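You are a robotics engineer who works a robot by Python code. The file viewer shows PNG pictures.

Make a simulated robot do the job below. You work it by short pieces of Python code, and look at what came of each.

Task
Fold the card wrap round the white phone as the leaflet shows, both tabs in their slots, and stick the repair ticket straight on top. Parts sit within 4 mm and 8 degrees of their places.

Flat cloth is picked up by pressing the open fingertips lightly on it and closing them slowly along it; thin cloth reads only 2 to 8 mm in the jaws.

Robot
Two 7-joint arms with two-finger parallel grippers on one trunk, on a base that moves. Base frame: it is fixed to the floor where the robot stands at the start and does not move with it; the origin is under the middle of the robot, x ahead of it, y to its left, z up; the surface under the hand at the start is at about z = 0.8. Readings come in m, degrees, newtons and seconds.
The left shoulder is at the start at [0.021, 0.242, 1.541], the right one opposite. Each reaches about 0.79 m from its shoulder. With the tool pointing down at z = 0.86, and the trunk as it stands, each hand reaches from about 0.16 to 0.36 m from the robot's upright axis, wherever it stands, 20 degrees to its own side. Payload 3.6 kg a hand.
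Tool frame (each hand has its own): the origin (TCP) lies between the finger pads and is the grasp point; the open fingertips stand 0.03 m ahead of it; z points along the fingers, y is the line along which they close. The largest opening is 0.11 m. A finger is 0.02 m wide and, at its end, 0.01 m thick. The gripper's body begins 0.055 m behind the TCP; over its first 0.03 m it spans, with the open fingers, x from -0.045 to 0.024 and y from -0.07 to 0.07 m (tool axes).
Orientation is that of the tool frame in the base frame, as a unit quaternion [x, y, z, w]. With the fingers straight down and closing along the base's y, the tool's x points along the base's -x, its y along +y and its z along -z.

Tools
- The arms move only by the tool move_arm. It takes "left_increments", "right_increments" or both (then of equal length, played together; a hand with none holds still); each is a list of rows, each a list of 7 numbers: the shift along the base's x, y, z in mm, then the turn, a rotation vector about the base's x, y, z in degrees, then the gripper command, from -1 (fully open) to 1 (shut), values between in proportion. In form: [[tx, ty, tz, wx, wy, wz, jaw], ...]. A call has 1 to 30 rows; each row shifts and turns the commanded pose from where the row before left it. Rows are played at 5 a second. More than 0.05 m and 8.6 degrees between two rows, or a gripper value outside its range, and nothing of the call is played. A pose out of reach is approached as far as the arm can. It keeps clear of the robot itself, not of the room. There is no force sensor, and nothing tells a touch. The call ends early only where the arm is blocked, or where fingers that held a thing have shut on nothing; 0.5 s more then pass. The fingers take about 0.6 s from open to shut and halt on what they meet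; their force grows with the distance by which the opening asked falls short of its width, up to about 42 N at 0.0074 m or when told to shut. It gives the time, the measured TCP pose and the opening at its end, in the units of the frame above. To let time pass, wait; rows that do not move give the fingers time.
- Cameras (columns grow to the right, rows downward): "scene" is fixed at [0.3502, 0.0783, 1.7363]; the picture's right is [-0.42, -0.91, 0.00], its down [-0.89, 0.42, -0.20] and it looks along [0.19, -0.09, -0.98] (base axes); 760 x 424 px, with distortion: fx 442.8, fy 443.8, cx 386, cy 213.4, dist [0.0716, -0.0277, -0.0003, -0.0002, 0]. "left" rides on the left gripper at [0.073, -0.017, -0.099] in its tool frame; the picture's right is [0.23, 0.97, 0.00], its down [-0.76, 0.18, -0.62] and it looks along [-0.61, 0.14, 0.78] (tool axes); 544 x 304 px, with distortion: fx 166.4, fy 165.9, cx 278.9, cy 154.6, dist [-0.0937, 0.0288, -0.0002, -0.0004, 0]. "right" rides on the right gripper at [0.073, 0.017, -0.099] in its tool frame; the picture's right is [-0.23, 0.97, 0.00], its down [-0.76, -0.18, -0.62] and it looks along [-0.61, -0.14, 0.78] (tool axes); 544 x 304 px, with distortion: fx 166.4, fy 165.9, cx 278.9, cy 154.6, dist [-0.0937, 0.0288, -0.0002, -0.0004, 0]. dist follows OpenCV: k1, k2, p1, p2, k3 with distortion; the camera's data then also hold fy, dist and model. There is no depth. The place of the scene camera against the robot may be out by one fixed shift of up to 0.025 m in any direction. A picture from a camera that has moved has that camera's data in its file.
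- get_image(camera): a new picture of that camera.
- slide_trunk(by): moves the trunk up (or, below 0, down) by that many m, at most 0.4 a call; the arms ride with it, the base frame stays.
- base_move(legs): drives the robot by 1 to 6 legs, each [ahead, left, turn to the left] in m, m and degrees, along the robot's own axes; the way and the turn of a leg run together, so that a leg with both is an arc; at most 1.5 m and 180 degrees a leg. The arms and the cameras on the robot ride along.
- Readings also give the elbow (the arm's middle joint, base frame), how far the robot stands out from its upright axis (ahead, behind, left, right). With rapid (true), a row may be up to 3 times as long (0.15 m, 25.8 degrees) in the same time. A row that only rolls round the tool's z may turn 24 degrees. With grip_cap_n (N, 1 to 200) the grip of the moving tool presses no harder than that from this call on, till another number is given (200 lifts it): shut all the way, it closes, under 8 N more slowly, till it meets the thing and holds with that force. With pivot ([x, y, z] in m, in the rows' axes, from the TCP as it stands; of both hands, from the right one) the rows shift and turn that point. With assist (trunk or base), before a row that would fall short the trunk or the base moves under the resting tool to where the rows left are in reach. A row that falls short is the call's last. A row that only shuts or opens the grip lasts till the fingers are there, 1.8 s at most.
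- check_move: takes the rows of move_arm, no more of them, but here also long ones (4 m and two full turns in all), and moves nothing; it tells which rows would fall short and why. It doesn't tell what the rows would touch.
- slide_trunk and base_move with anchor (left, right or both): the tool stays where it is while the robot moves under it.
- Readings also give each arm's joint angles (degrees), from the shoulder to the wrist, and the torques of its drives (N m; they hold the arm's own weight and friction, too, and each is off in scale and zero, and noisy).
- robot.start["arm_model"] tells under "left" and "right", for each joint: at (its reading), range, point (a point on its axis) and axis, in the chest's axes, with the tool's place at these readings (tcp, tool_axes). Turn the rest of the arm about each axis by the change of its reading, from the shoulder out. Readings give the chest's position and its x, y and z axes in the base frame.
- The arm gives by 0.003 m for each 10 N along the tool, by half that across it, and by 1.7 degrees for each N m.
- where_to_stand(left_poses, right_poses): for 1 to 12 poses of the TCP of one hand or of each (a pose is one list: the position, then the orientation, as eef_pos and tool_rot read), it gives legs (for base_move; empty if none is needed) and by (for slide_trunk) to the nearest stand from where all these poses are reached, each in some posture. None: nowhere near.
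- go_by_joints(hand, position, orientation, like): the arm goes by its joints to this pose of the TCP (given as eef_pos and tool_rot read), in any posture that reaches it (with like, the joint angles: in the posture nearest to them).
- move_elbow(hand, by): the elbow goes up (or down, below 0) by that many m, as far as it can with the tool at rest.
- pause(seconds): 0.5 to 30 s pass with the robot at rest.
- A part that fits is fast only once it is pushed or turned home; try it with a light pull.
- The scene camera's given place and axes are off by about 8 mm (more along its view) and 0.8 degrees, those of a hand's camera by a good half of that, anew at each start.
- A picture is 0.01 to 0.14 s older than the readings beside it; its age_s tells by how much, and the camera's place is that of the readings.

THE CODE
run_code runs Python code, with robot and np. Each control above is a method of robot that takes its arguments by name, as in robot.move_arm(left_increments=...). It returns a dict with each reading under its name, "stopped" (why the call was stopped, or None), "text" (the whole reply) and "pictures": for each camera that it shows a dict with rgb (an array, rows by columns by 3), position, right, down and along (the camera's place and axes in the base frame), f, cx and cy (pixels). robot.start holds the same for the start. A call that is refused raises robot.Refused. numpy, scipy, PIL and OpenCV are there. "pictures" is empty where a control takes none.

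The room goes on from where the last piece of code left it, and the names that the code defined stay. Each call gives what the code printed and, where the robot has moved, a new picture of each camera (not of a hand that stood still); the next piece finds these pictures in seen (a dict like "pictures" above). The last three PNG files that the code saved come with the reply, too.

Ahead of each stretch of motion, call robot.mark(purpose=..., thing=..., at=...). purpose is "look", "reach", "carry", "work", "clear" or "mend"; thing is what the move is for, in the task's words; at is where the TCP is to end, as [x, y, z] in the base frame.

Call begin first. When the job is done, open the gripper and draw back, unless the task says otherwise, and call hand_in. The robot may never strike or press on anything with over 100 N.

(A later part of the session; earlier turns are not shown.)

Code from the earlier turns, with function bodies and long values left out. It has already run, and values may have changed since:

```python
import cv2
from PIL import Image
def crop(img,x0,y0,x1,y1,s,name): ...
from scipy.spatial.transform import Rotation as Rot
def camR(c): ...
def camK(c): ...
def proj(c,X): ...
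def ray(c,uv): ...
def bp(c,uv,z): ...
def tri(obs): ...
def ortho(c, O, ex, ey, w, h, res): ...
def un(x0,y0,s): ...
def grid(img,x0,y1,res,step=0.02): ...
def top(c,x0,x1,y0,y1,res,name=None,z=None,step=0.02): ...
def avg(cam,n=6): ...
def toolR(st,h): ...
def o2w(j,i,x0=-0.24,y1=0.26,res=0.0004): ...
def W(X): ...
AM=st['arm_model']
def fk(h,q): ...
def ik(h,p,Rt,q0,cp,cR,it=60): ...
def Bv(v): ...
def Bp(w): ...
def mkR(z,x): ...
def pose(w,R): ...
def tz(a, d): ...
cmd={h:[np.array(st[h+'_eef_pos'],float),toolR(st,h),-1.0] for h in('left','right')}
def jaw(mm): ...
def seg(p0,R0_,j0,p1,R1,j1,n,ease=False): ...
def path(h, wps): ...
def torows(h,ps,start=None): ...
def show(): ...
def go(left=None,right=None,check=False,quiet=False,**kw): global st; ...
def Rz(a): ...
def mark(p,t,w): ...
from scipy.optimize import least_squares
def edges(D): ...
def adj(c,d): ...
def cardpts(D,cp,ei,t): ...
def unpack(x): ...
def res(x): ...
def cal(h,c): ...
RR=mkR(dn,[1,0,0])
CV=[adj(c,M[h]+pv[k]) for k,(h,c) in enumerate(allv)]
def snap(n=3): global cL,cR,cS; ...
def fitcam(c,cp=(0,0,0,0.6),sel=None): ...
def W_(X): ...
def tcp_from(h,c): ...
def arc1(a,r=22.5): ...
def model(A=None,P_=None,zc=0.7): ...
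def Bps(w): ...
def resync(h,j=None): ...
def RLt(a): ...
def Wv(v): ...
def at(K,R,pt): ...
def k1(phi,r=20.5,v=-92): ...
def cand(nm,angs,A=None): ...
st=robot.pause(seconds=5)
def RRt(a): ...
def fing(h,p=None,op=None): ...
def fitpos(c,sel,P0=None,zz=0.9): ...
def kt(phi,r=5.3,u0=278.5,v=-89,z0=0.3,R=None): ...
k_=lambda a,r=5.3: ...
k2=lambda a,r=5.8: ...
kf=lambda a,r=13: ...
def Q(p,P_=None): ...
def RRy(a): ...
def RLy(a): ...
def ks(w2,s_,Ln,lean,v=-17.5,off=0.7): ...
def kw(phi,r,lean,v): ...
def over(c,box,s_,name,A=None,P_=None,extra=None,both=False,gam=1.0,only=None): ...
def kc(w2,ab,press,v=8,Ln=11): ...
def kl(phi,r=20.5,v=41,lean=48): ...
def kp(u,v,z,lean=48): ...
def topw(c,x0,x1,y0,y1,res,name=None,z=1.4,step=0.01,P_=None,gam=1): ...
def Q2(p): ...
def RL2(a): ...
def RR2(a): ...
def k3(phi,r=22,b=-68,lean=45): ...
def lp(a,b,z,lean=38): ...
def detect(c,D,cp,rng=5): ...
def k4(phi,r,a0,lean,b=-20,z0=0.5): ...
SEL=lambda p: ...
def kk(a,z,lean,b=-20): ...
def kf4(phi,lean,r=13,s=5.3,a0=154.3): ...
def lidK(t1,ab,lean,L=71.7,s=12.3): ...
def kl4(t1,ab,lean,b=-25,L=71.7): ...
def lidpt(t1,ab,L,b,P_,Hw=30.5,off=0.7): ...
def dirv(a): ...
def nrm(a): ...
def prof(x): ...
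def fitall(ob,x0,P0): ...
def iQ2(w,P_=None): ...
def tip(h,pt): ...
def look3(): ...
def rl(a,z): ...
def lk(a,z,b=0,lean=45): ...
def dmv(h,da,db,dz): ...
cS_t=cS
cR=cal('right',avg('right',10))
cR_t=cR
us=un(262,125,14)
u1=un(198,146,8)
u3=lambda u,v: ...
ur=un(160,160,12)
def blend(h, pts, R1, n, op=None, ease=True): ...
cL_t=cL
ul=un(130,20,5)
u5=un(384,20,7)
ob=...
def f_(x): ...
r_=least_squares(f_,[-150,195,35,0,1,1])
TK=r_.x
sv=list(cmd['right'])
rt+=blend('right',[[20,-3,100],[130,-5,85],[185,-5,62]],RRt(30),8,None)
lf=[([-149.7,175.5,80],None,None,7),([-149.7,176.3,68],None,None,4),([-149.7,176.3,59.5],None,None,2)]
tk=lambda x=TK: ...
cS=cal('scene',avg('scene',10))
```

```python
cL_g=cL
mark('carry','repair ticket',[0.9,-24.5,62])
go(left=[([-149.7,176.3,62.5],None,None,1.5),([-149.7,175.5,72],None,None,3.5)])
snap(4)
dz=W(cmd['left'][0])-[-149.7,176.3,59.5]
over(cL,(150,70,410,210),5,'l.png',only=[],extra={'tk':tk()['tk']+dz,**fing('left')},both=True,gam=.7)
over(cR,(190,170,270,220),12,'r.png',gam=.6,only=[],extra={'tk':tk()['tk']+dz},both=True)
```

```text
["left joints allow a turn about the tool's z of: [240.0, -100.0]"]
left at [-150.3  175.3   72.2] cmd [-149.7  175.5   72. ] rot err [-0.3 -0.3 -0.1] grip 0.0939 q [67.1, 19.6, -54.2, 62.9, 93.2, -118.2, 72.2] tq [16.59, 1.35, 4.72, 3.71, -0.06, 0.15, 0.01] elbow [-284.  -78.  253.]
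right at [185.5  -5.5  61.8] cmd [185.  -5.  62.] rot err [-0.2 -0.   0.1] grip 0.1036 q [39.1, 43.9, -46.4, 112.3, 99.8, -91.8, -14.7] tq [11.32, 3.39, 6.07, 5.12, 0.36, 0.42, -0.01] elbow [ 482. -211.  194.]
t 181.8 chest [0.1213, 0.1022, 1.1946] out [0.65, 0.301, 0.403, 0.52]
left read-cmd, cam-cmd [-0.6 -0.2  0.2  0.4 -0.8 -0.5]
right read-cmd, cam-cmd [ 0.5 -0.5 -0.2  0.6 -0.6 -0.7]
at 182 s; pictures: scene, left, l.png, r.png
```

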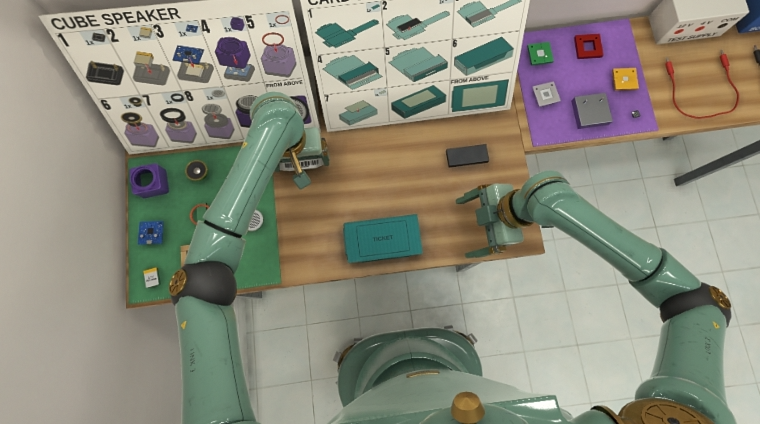

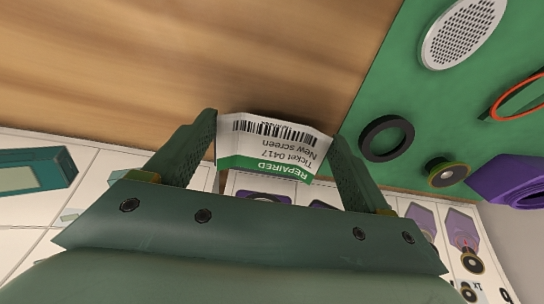

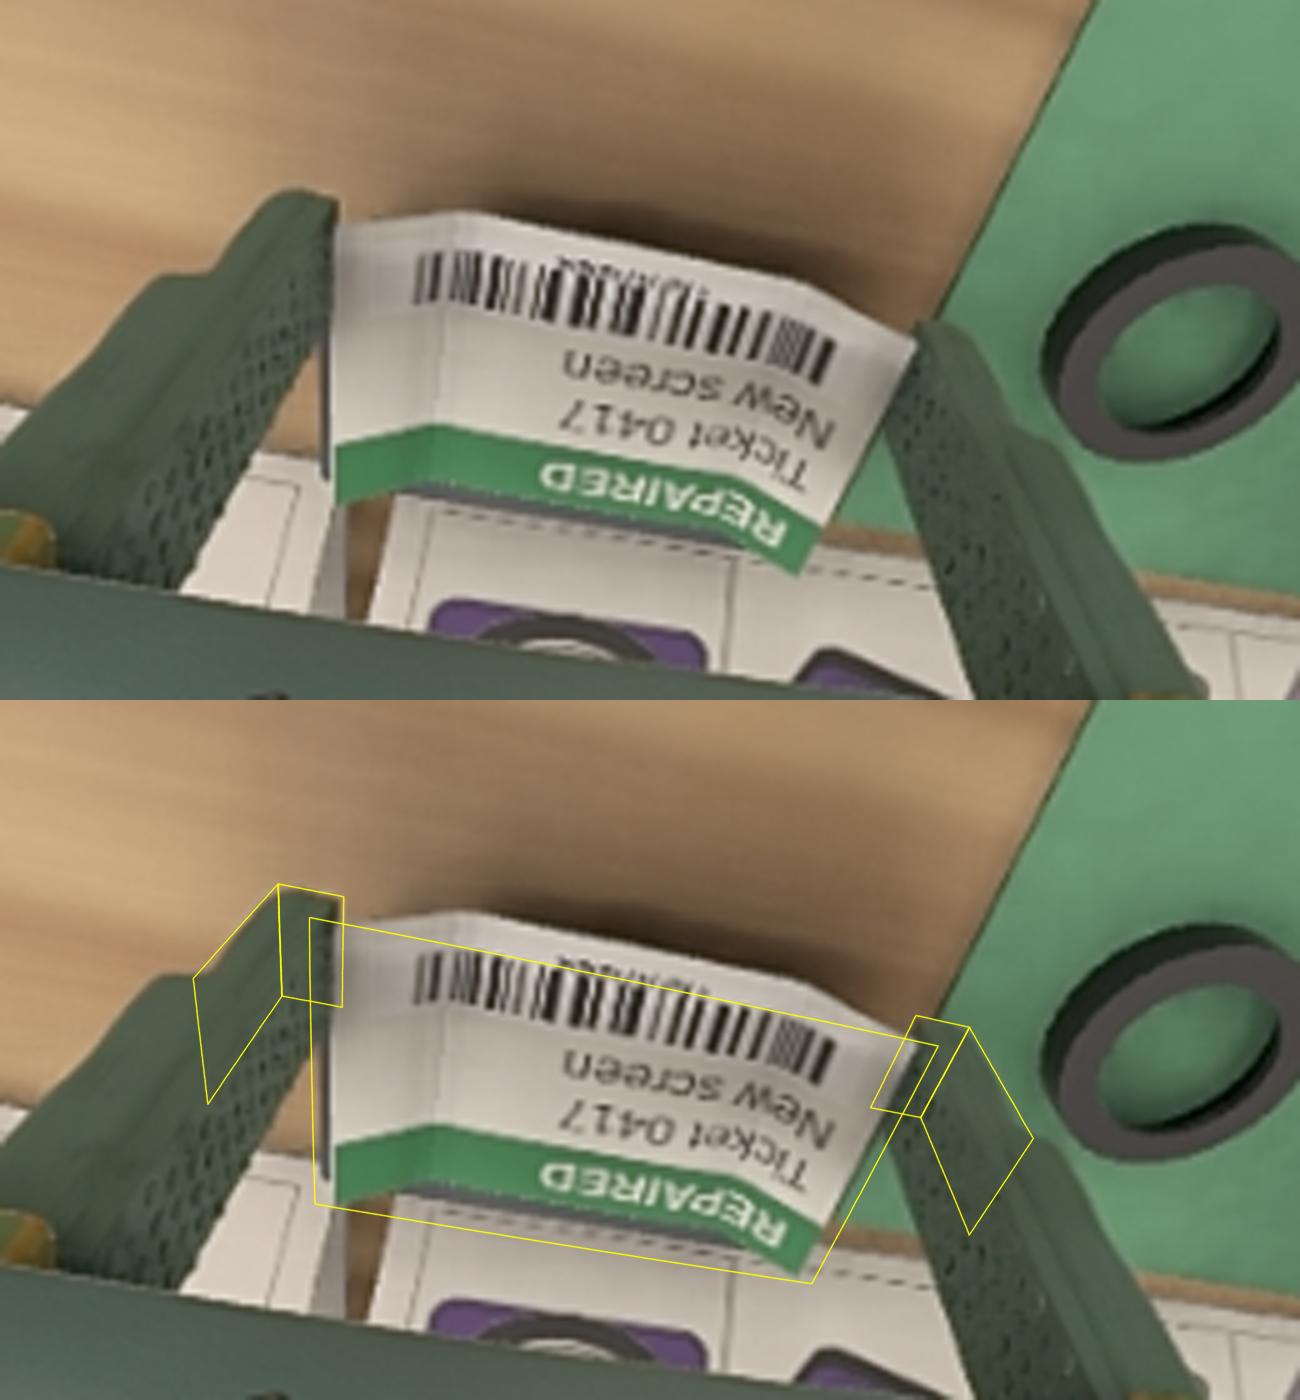

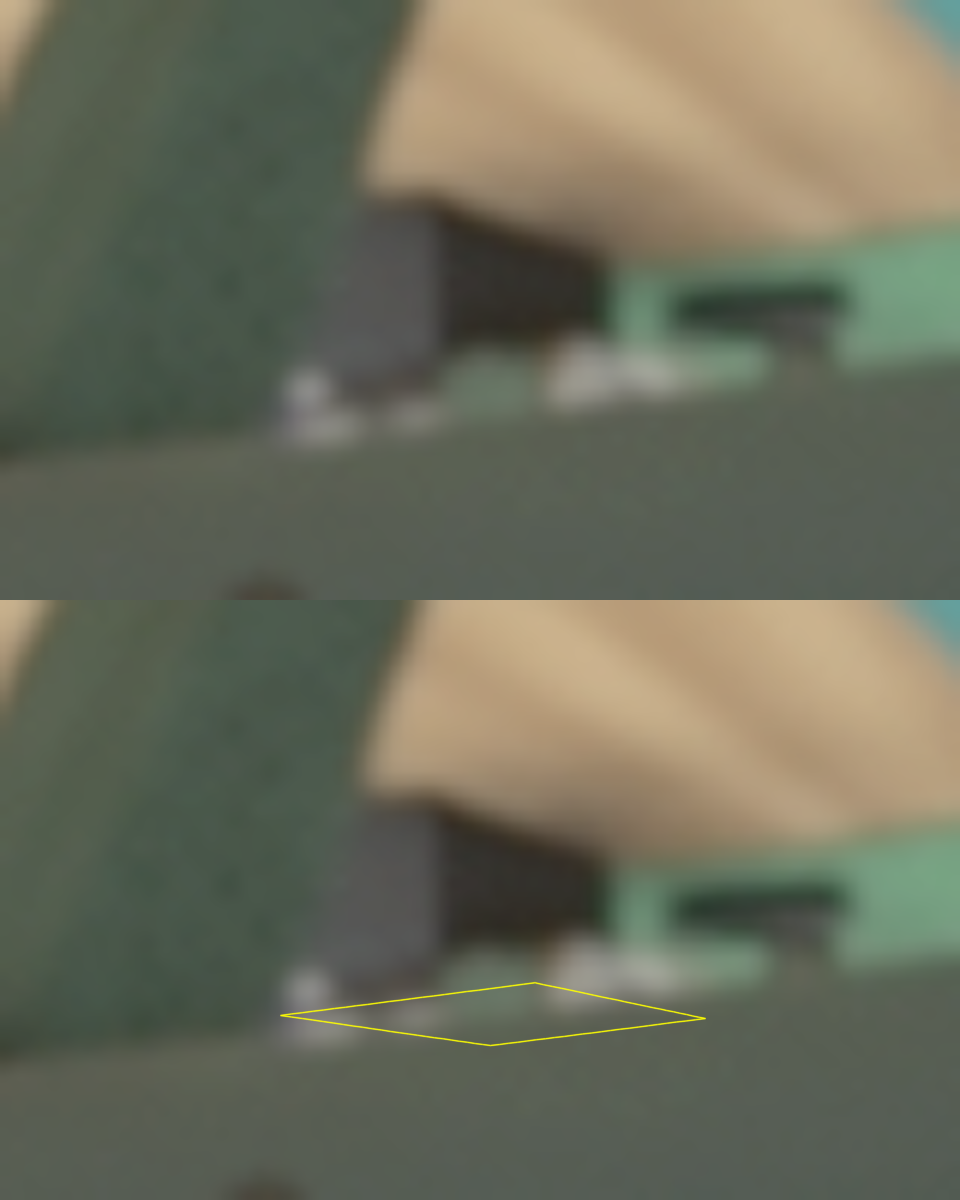

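```python
cL_u=cL
go(left=[([-149.7,175.5,80],None,None,2.7)])
snap(4)
ims=[cv2.resize((255*(c['rgb'][90:200,180:380]/255.)**.7).astype(np.uint8),None,fx=7,fy=7,interpolation=cv2.INTER_CUBIC) for c in(cL_u,cL)]
Image.fromarray(np.vstack(ims)).save('l.png')
```

```text
["left joints allow a turn about the tool's z of: [240.0, -100.0]"]
left at [-148.8  175.8   81.3] cmd [-149.7  175.5   80. ] rot err [-0.3 -0.2 -0.2] grip 0.0938 q [67.7, 19.8, -54.2, 63.7, 94.6, -119.6, 73.4] tq [17.52, 1.71, 4.58, 3.9, -0.04, 0.11, 0.1] elbow [-289.  -79.  255.]
right at [185.7  -5.3  61.7] cmd [185.  -5.  62.] rot err [-0.2 -0.   0.1] grip 0.1036 q [39.1, 43.9, -46.4, 112.3, 99.8, -91.8, -14.7] tq [10.96, 2.79, 6.04, 4.99, 0.38, 0.42, 0.0] elbow [ 482. -211.  194.]
t 182.7 chest [0.1215, 0.1021, 1.1946] out [0.65, 0.301, 0.404, 0.52]
left read-cmd, cam-cmd [ 0.9  0.3  1.3  0.9 -1.8  0. ]
right read-cmd, cam-cmd [ 0.7 -0.3 -0.3  0.6 -0.5 -0.7]
at 183 s; pictures: scene, left, l.png
```

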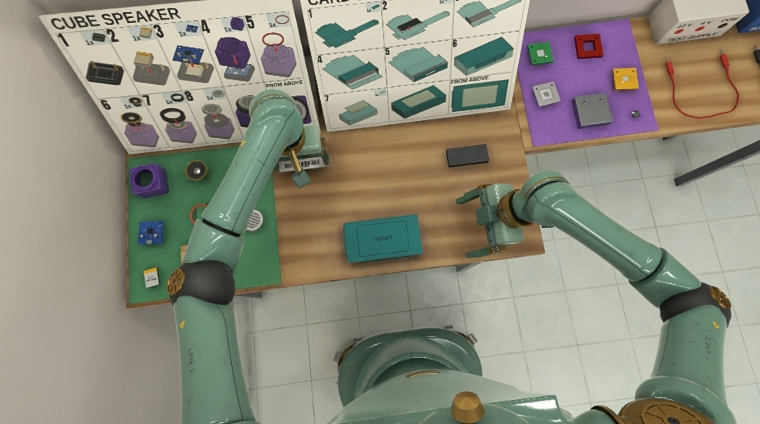

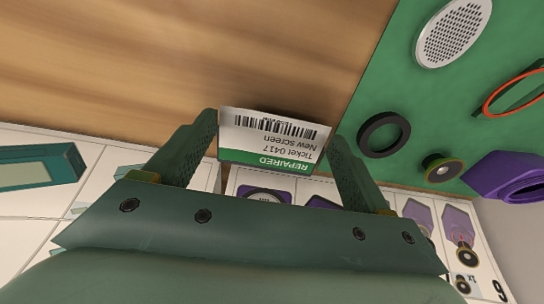

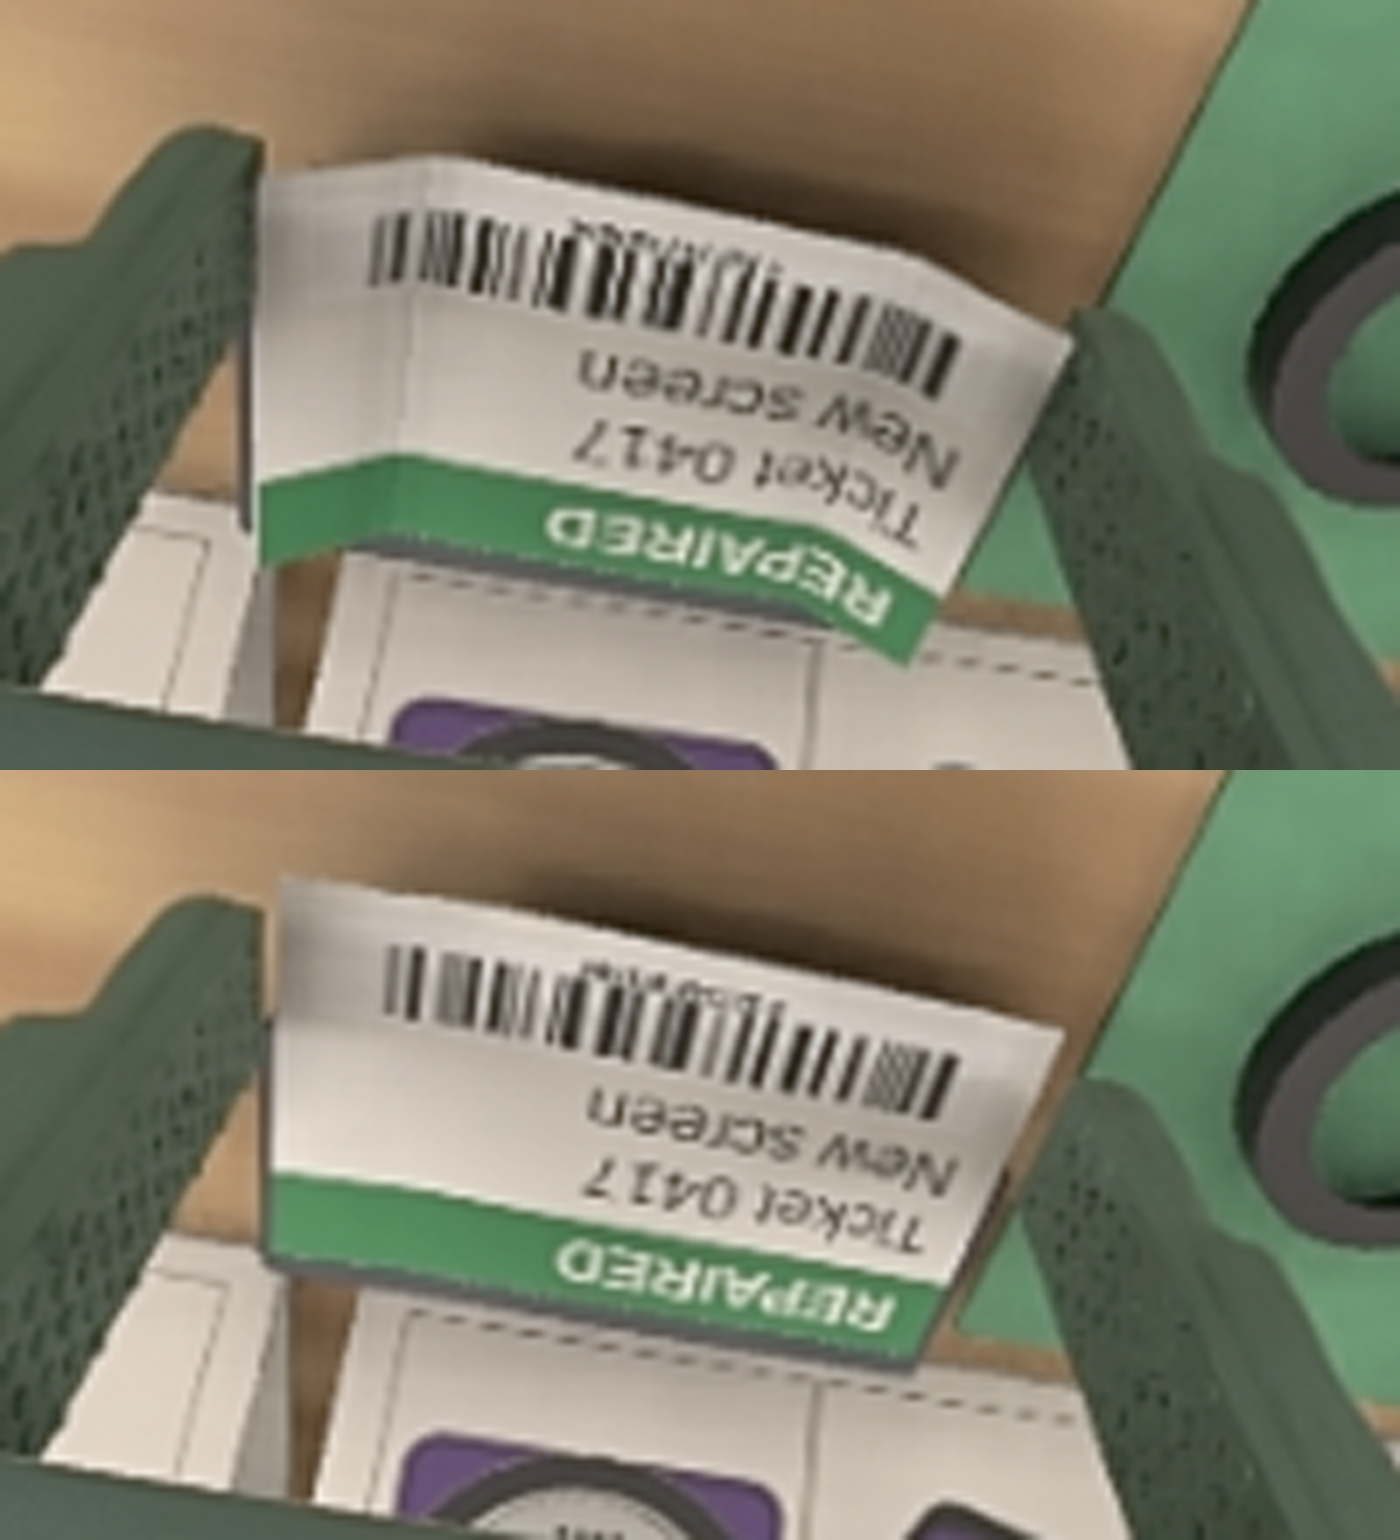

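```python
ims=[]
for c in(cL_g,cL):
    im=top(c,-.21,-.09,.158,.238,.0001,None,z=.836,step=.01);ims.append(im)
Image.fromarray(np.vstack(ims)).save('l.png')
top(cL_u,-.21,-.09,.158,.248,.0001,'r.png',z=.836,step=.01);
```

```text
at 183 s; pictures: l.png, r.png
```

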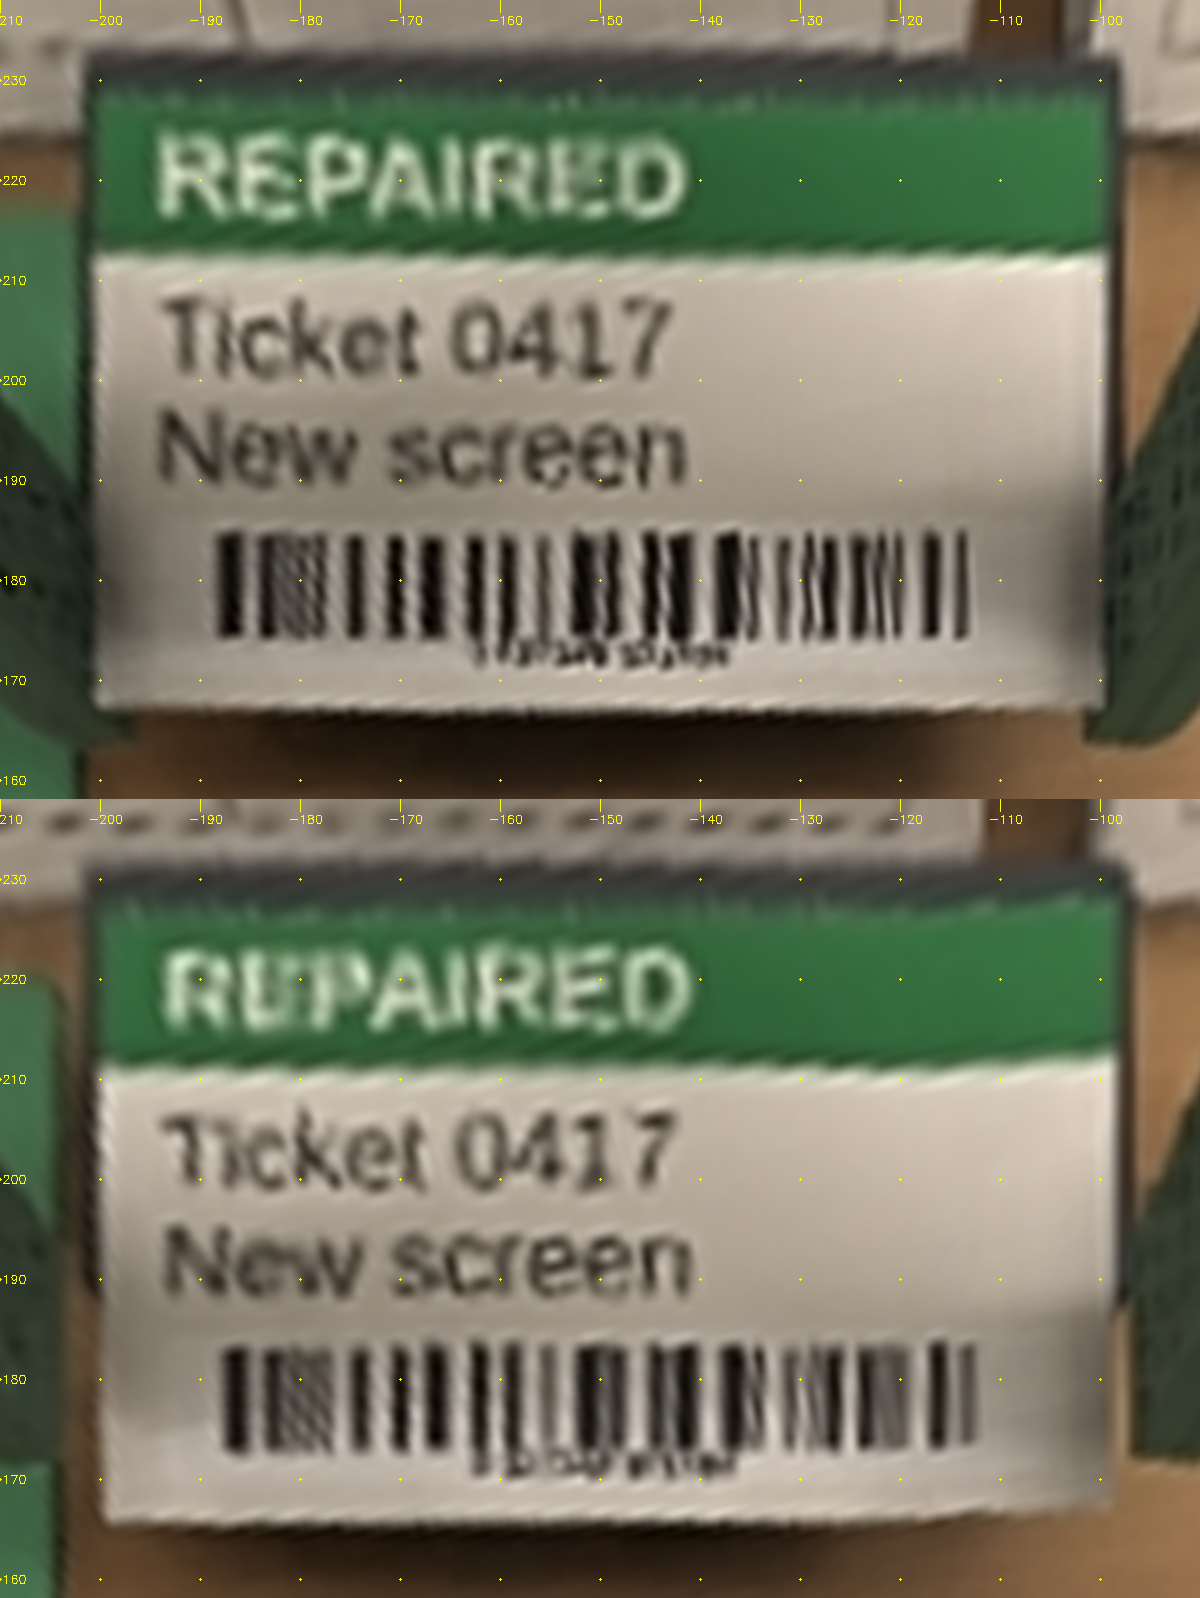

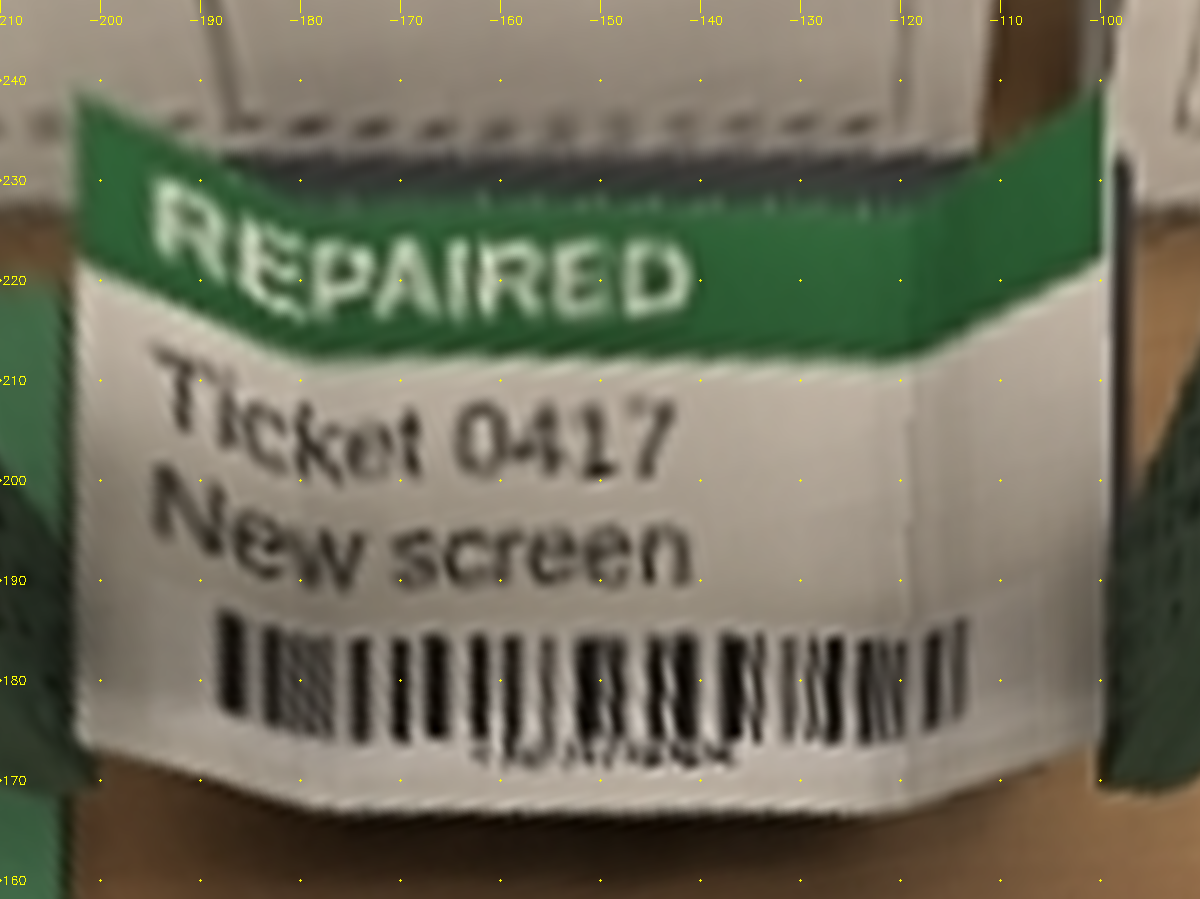

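```python
def RP(al,sx=-1,hd=0): a=np.radians(al);return Rz(-hd)@mkR([0,np.cos(a),-np.sin(a)],[sx,0,0])
print([x for x in st['text'].split('\n') if x.startswith(('robot x','trunk'))])
def chk(h,w,R):
    p,R0_,j=cmd[h];row=[float(x) for x in np.r_[(Bp(w)-p)*1000,np.degrees(Rot.from_matrix(R@R0_.T).as_rotvec()),j]]
    return robot.check_move(**{h+'_increments':[row]})['text']
for sx in(-1,1):
    R=RP(26,sx);w=at([-149.6,181,29],R,[0,7*sx,30]);print(sx,np.round(w),chk('left',w,R))
    for al in(12,20,30):
        R2=RP(al,sx);w2=at([0.9,26.6-45*np.cos(np.radians(al)),31+45*np.sin(np.radians(al))],R2,[0,0,30])
        print('  place',al,np.round(w2),end=' ');go(left=[(w,R,None,500,180),(w+[0,0,40],R,None,500,180),(w2,R2,None,100,180)],check=True)
    R2=RP(14,sx);w2=at([0.9,-17,42],R2,[0,0,30])
    print(robot.where_to_stand(left_poses=[[float(x) for x in np.r_[Bp(a),Rot.from_matrix(b).as_quat()]] for a,b in((w,R),(w2,R2),(w2+[0,-30,0],R2))])['text'])
print(AM['left']['range']);print({k:v for k,v in st.items() if k.startswith('chest')})
```

```text
['trunk travel left (down, up): [-0.308, 0.455]', 'robot x, y, heading: [0.0741, 0.1202, -18.0]']
-1 [-150.  157.   48.] every row is in reach
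  place 12 [  1. -47.  47.] 5 every row is in reach
  place 20 [  1. -44.  57.] 5 every row is in reach
  place 30 [  1. -38.  68.] 5 left hand would fall short: row 5 (row 5: the arm would meet the robot's body; short by 0.009 m and 0.0 degrees; the last pose is in reach with the trunk moved by 0.05 m; with assist the robot looks for a place from which the rows are in reach)
legs: [[0.0, -0.075, 0.0]]
by: 0.0
1 [-150.  157.   48.] every row is in reach
  place 12 [  1. -47.  47.] 5 left hand would fall short: row 5 (row 5: the arm would meet the robot's body; short by 0.007 m and 0.0 degrees; another posture of the arm reaches the last pose; with assist the robot looks for a place from which the rows are in reach)
  place 20 [  1. -44.  57.] 5 every row is in reach
  place 30 [  1. -38.  68.] 5 left hand would fall short: row 5 (row 5: the arm would meet the robot's body; short by 0.019 m and 0.0 degrees; the last pose is in reach with the trunk moved by 0.05 m; with assist the robot looks for a place from which the rows are in reach)
legs: [[0.0, -0.075, 0.0]]
by: 0.0
[[-66.0, 170.0], [-23.0, 147.0], [-147.0, 147.0], [2.0, 144.0], [-164.0, 164.0], [-164.0, 164.0], [-172.0, 172.0]]
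{'chest position': [0.1215, 0.1021, 1.1946], 'chest axes': [[0.9433, -0.3004, -0.1411], [0.3035, 0.9528, 0.0001], [0.1344, -0.0429, 0.99]]}
at 183 s; pictures: scene
```

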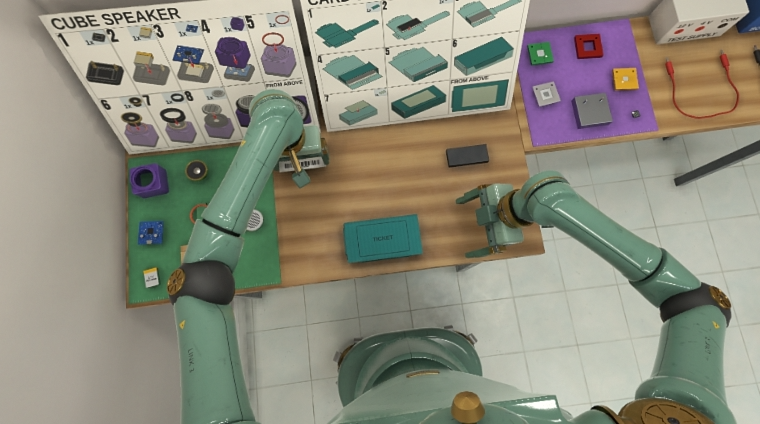

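```python
R26=RP(26);Ap=lambda o:[0,-o/2,30]
w0=at([-149.6,159,29.3],R26,Ap(15))
lf=blend('left',[[-149.7,152,92],[-149.6,128,70],w0],R26,15,15)
for p,R,*_ in lf:
    T=np.array([p+Wv(R@np.array([sx*10,sy*17.5,30.])) for sx in(1,-1) for sy in(1,-1)])
    Bd=np.array([p+Wv(R@np.array([sx,sy*70,-55.])) for sx in(24,-45) for sy in(1,-1)])
    print(np.round(p),'tip gap',np.round(np.min(np.hypot(np.maximum(167-T[:,1],0),T[:,2]-36)),1),'body z',np.round(Bd[:,2].min()),'cam',np.round(p+Wv(R@np.array([73,-17,-99.]))))
go(left=lf,check=True)
```

```text
[-150.  173.   81.] tip gap 14.3 body z 131.0 cam [-134.   93.  175.]
[-150.  169.   82.] tip gap 15.3 body z 125.0 cam [-137.   82.  170.]
[-150.  165.   83.] tip gap 16.2 body z 120.0 cam [-140.   72.  165.]
[-150.  160.   83.] tip gap 16.1 body z 113.0 cam [-144.   62.  159.]
[-150.  155.   83.] tip gap 15.2 body z 105.0 cam [-149.   53.  153.]
[-150.  150.   81.] tip gap 14.2 body z 96.0 cam [-155.   44.  145.]
[-150.  146.   78.] tip gap 13.6 body z 86.0 cam [-162.   37.  137.]
[-150.  142.   75.] tip gap 13.8 body z 75.0 cam [-168.   31.  128.]
[-150.  139.   71.] tip gap 14.4 body z 64.0 cam [-176.   27.  119.]
[-150.  136.   67.] tip gap 15.5 body z 53.0 cam [-184.   25.  110.]
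[-150.  135.   63.] tip gap 16.6 body z 43.0 cam [-191.   24.  102.]
[-150.  134.   59.] tip gap 17.2 body z 33.0 cam [-199.   26.   94.]
[-150.  134.   55.] tip gap 16.1 body z 24.0 cam [-207.   29.   87.]
[-150.  135.   52.] tip gap 15.6 body z 17.0 cam [-215.   33.   82.]
[-150.  135.   49.] tip gap 15.8 body z 10.0 cam [-223.   39.   77.]
15 every row is in reach
at 183 s; pictures: scene
```

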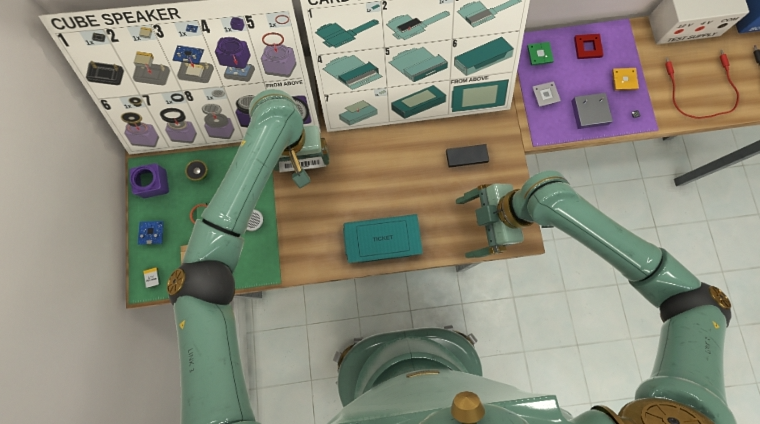

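```python
mark('mend','repair ticket',at([-149.6,181,29.3],R26,Ap(15)))
go(left=lf,grip_cap_n=200)
snap(4)
TK[5]=1
over(cL,(170,70,370,200),6,'l.png',only=[],extra={**tk(),**fing('left')},both=True,gam=.7)
over(cR,(200,160,320,220),10,'r.png',gam=.6,only=[],extra={**tk(),**fing('left')},both=True)
crop(cS['rgb'],220,110,440,300,5,'s.png')
```

```text
["left joints allow a turn about the tool's z of: [240.0, -240.0]"]
left at [-150.4  135.5   49.9] cmd [-149.6  135.3   49.2] rot err [-0.2  0.4 -0. ] grip 0.0146 q [59.0, 42.6, -90.6, 105.8, 6.6, -76.3, 28.4] tq [11.45, 3.32, 5.83, 3.27, -0.9, -0.17, 0.08] elbow [-392. -155.  234.]
right at [185.5  -5.5  61.8] cmd [185.  -5.  62.] rot err [-0.2 -0.   0.1] grip 0.1036 q [39.1, 43.9, -46.4, 112.3, 99.8, -91.8, -14.7] tq [11.22, 3.18, 6.1, 5.17, 0.38, 0.41, 0.01] elbow [ 482. -211.  194.]
t 186.1 chest [0.1214, 0.1023, 1.1946] out [0.589, 0.301, 0.495, 0.52]
left read-cmd, cam-cmd [-0.8  0.2  0.7 -0.9 -0.4 -0. ]
right read-cmd, cam-cmd [ 0.5 -0.5 -0.2  0.6 -0.6 -0.7]
at 186 s; pictures: scene, left, l.png, r.png, s.png
```

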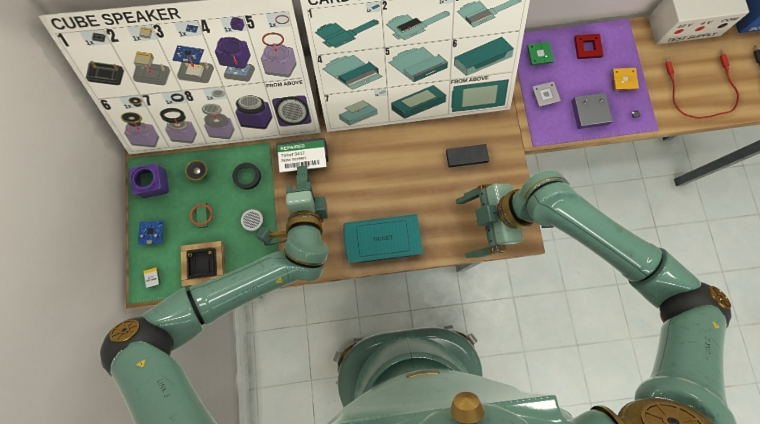

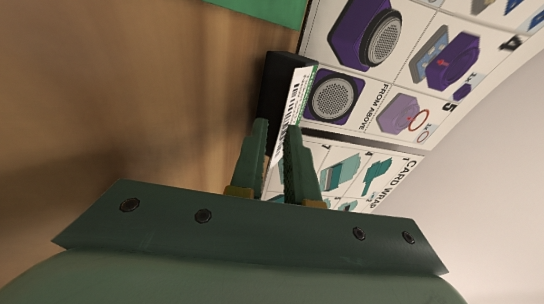

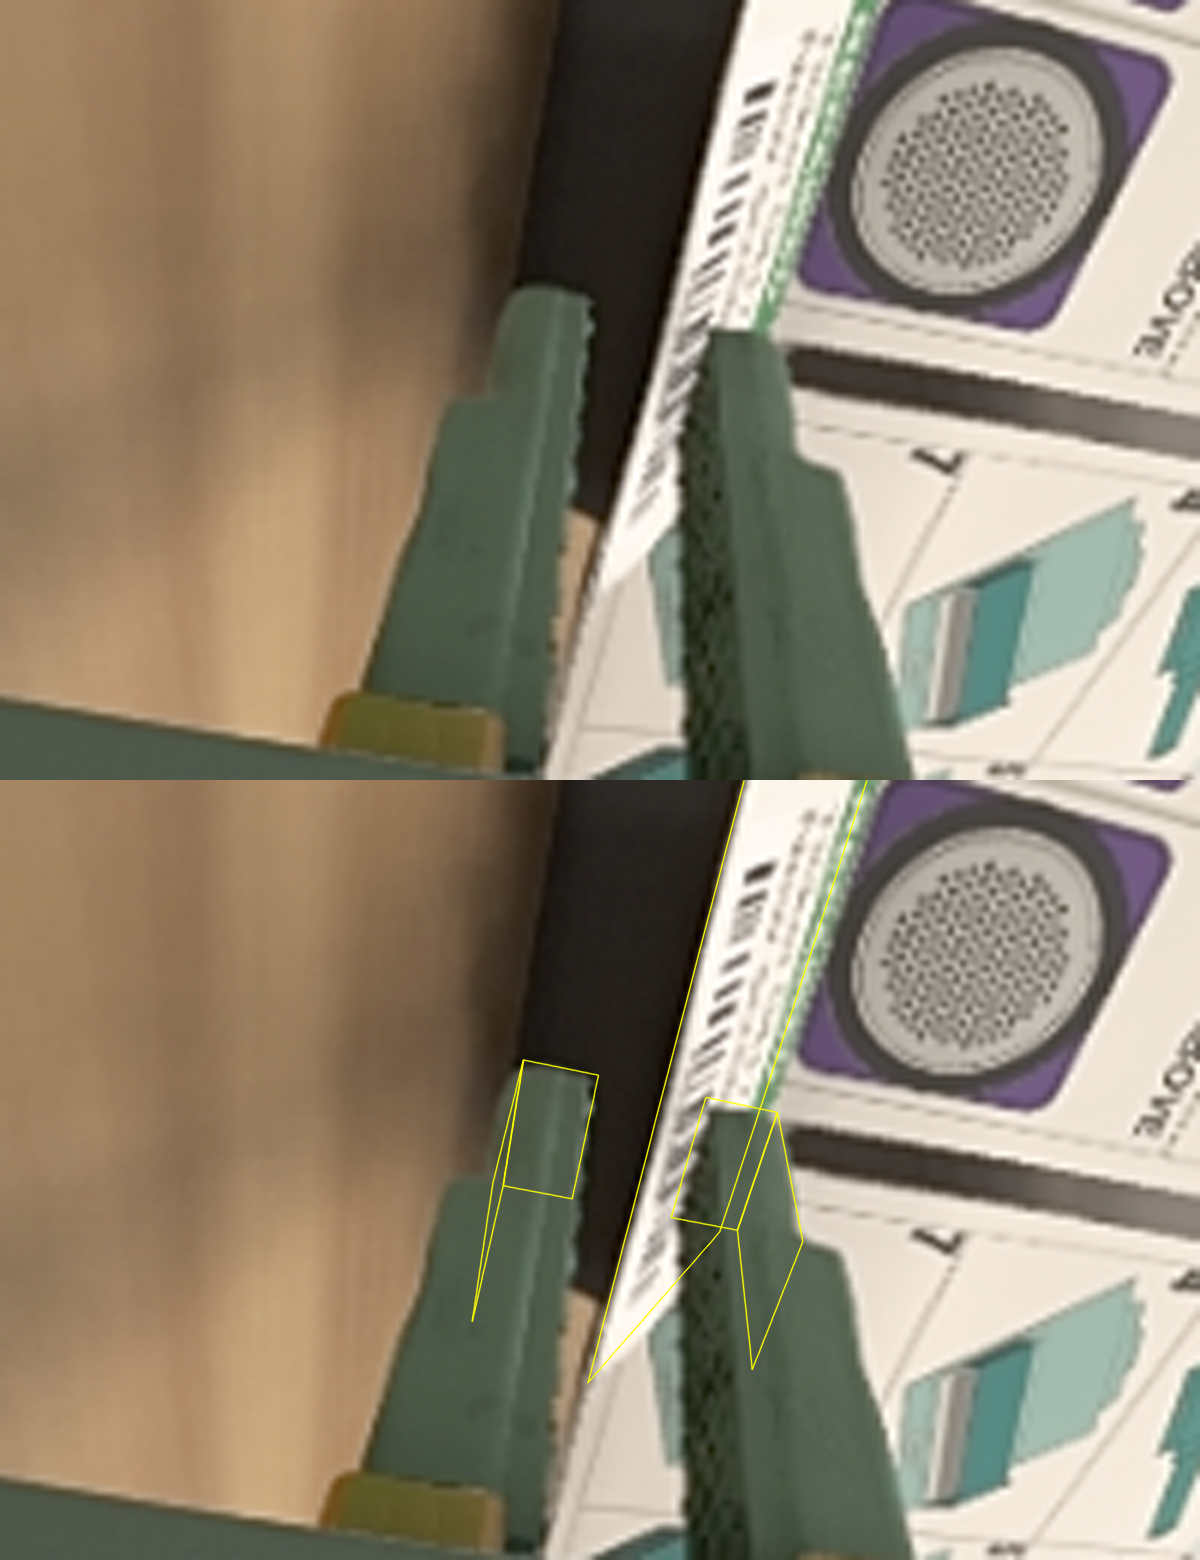

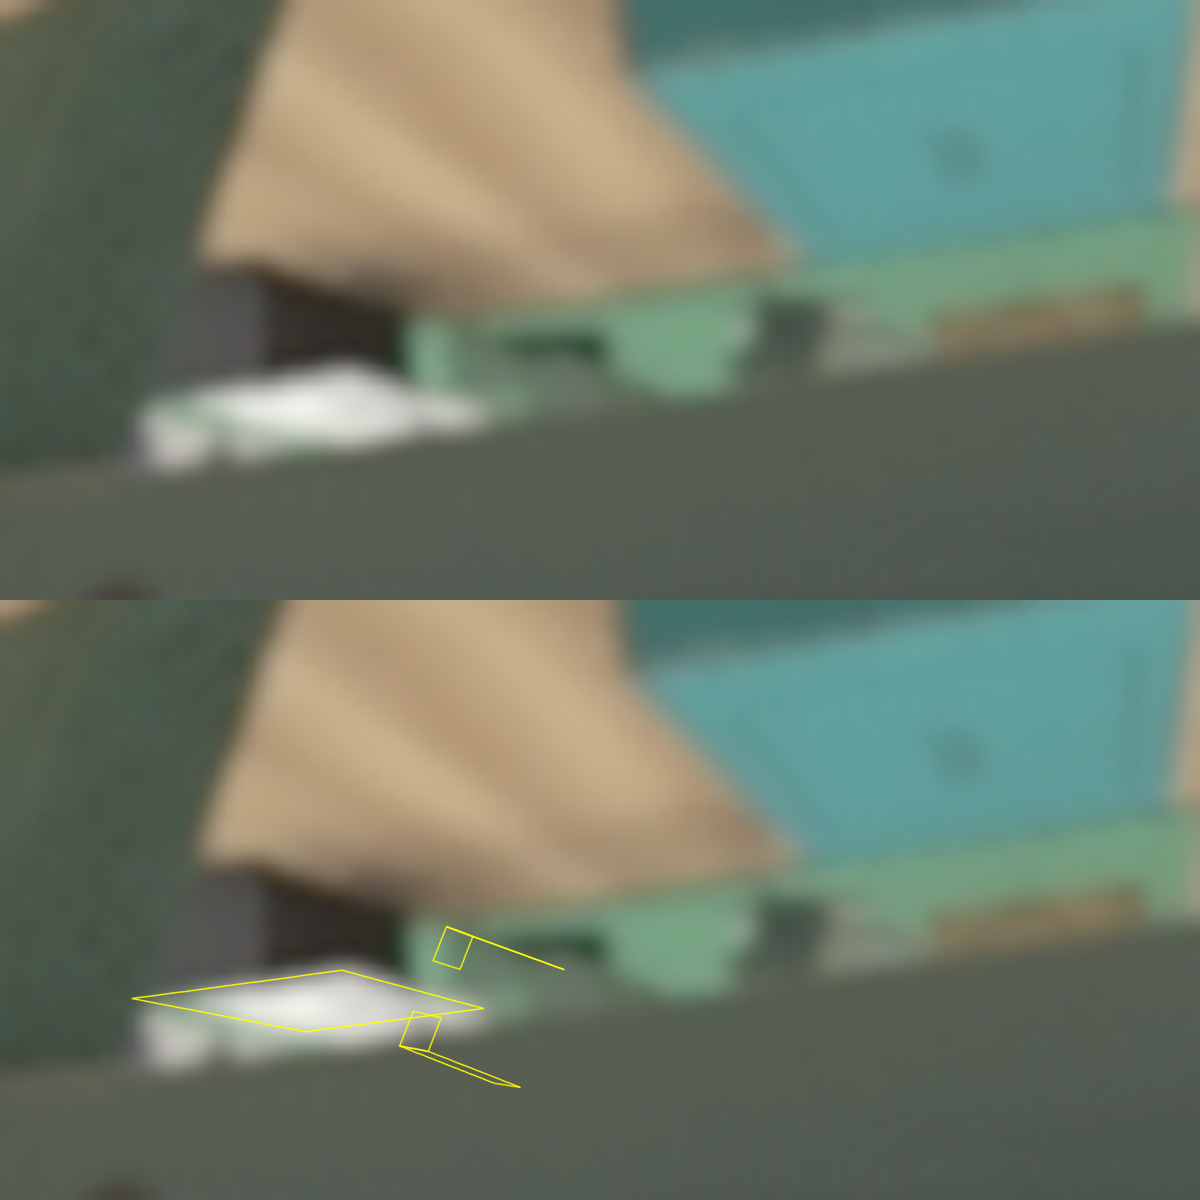

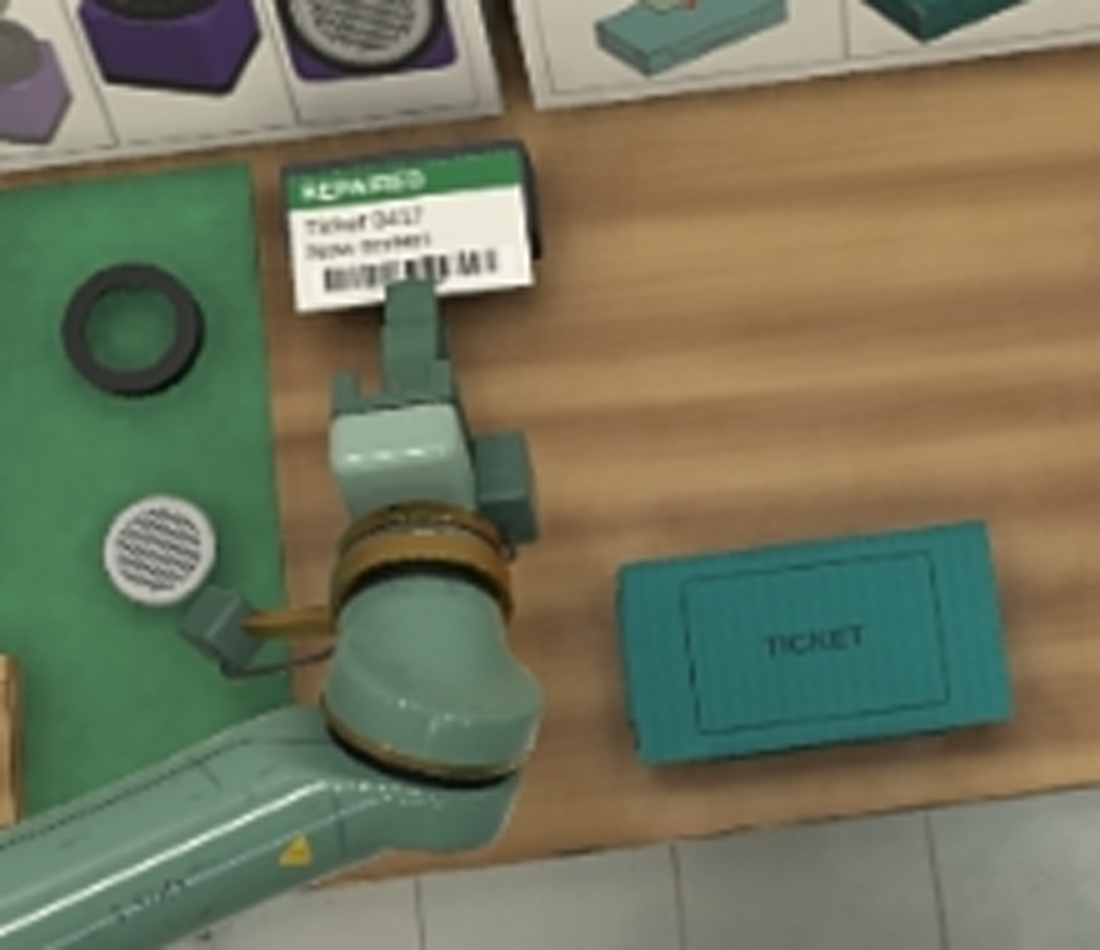

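```python
def pk(th,al,s=13.3,o=15): return at([-149.3,227.5-60*np.cos(np.radians(th)),35.1+60*np.sin(np.radians(th))],RP(al),[0,-o/2,30-s]),RP(al)
lf=[(at([-149.4,174,29],R26,Ap(15)),None,None,7.5),(*pk(-.3,26),None,3),(*pk(1.8,25.5),None,3),(*pk(4,24.5),None,3.5)]
mark('reach','repair ticket',pk(13.5,20)[0])
go(left=lf)
snap(4)
def tkt(th,far=(-149.5,227.6,35.8)):
    e=np.array([0,-np.cos(np.radians(th)),np.sin(np.radians(th))]);F=np.array(far,float);return {'tk':np.array([F+[a,0,0]+b*e for a,b in[(-50,0),(50,0),(50,60),(-50,60)]])}
over(cL,(200,30,370,200),5,'l.png',only=[],extra={**tkt(4)},both=True,gam=.7)
crop(cS['rgb'],262,125,342,185,10,'s.png')
```

```text
["left joints allow a turn about the tool's z of: [240.0, -240.0]"]
left at [-149.2  156.6   54. ] cmd [-149.3  155.6   53. ] rot err [-0.1  0.   0.2] grip 0.0146 q [61.0, 41.0, -91.3, 101.7, 5.3, -73.5, 29.0] tq [12.24, 3.1, 6.27, 3.43, -0.88, -0.3, 0.07] elbow [-387. -141.  239.]
right at [185.5  -5.4  61.8] cmd [185.  -5.  62.] rot err [-0.2 -0.   0.1] grip 0.1036 q [39.0, 43.9, -46.4, 112.2, 99.7, -91.8, -14.8] tq [11.07, 3.23, 6.1, 5.09, 0.43, 0.41, 0.02] elbow [ 481. -214.  200.]
t 187.9 chest [0.1213, 0.1023, 1.1952] out [0.61, 0.301, 0.489, 0.52]
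left read-cmd, cam-cmd [0.1 1.  1.  1.  0.1 0.8]
right read-cmd, cam-cmd [ 0.5 -0.4 -0.2  0.5 -0.5 -0.7]
at 188 s; pictures: scene, left, l.png, s.png
```

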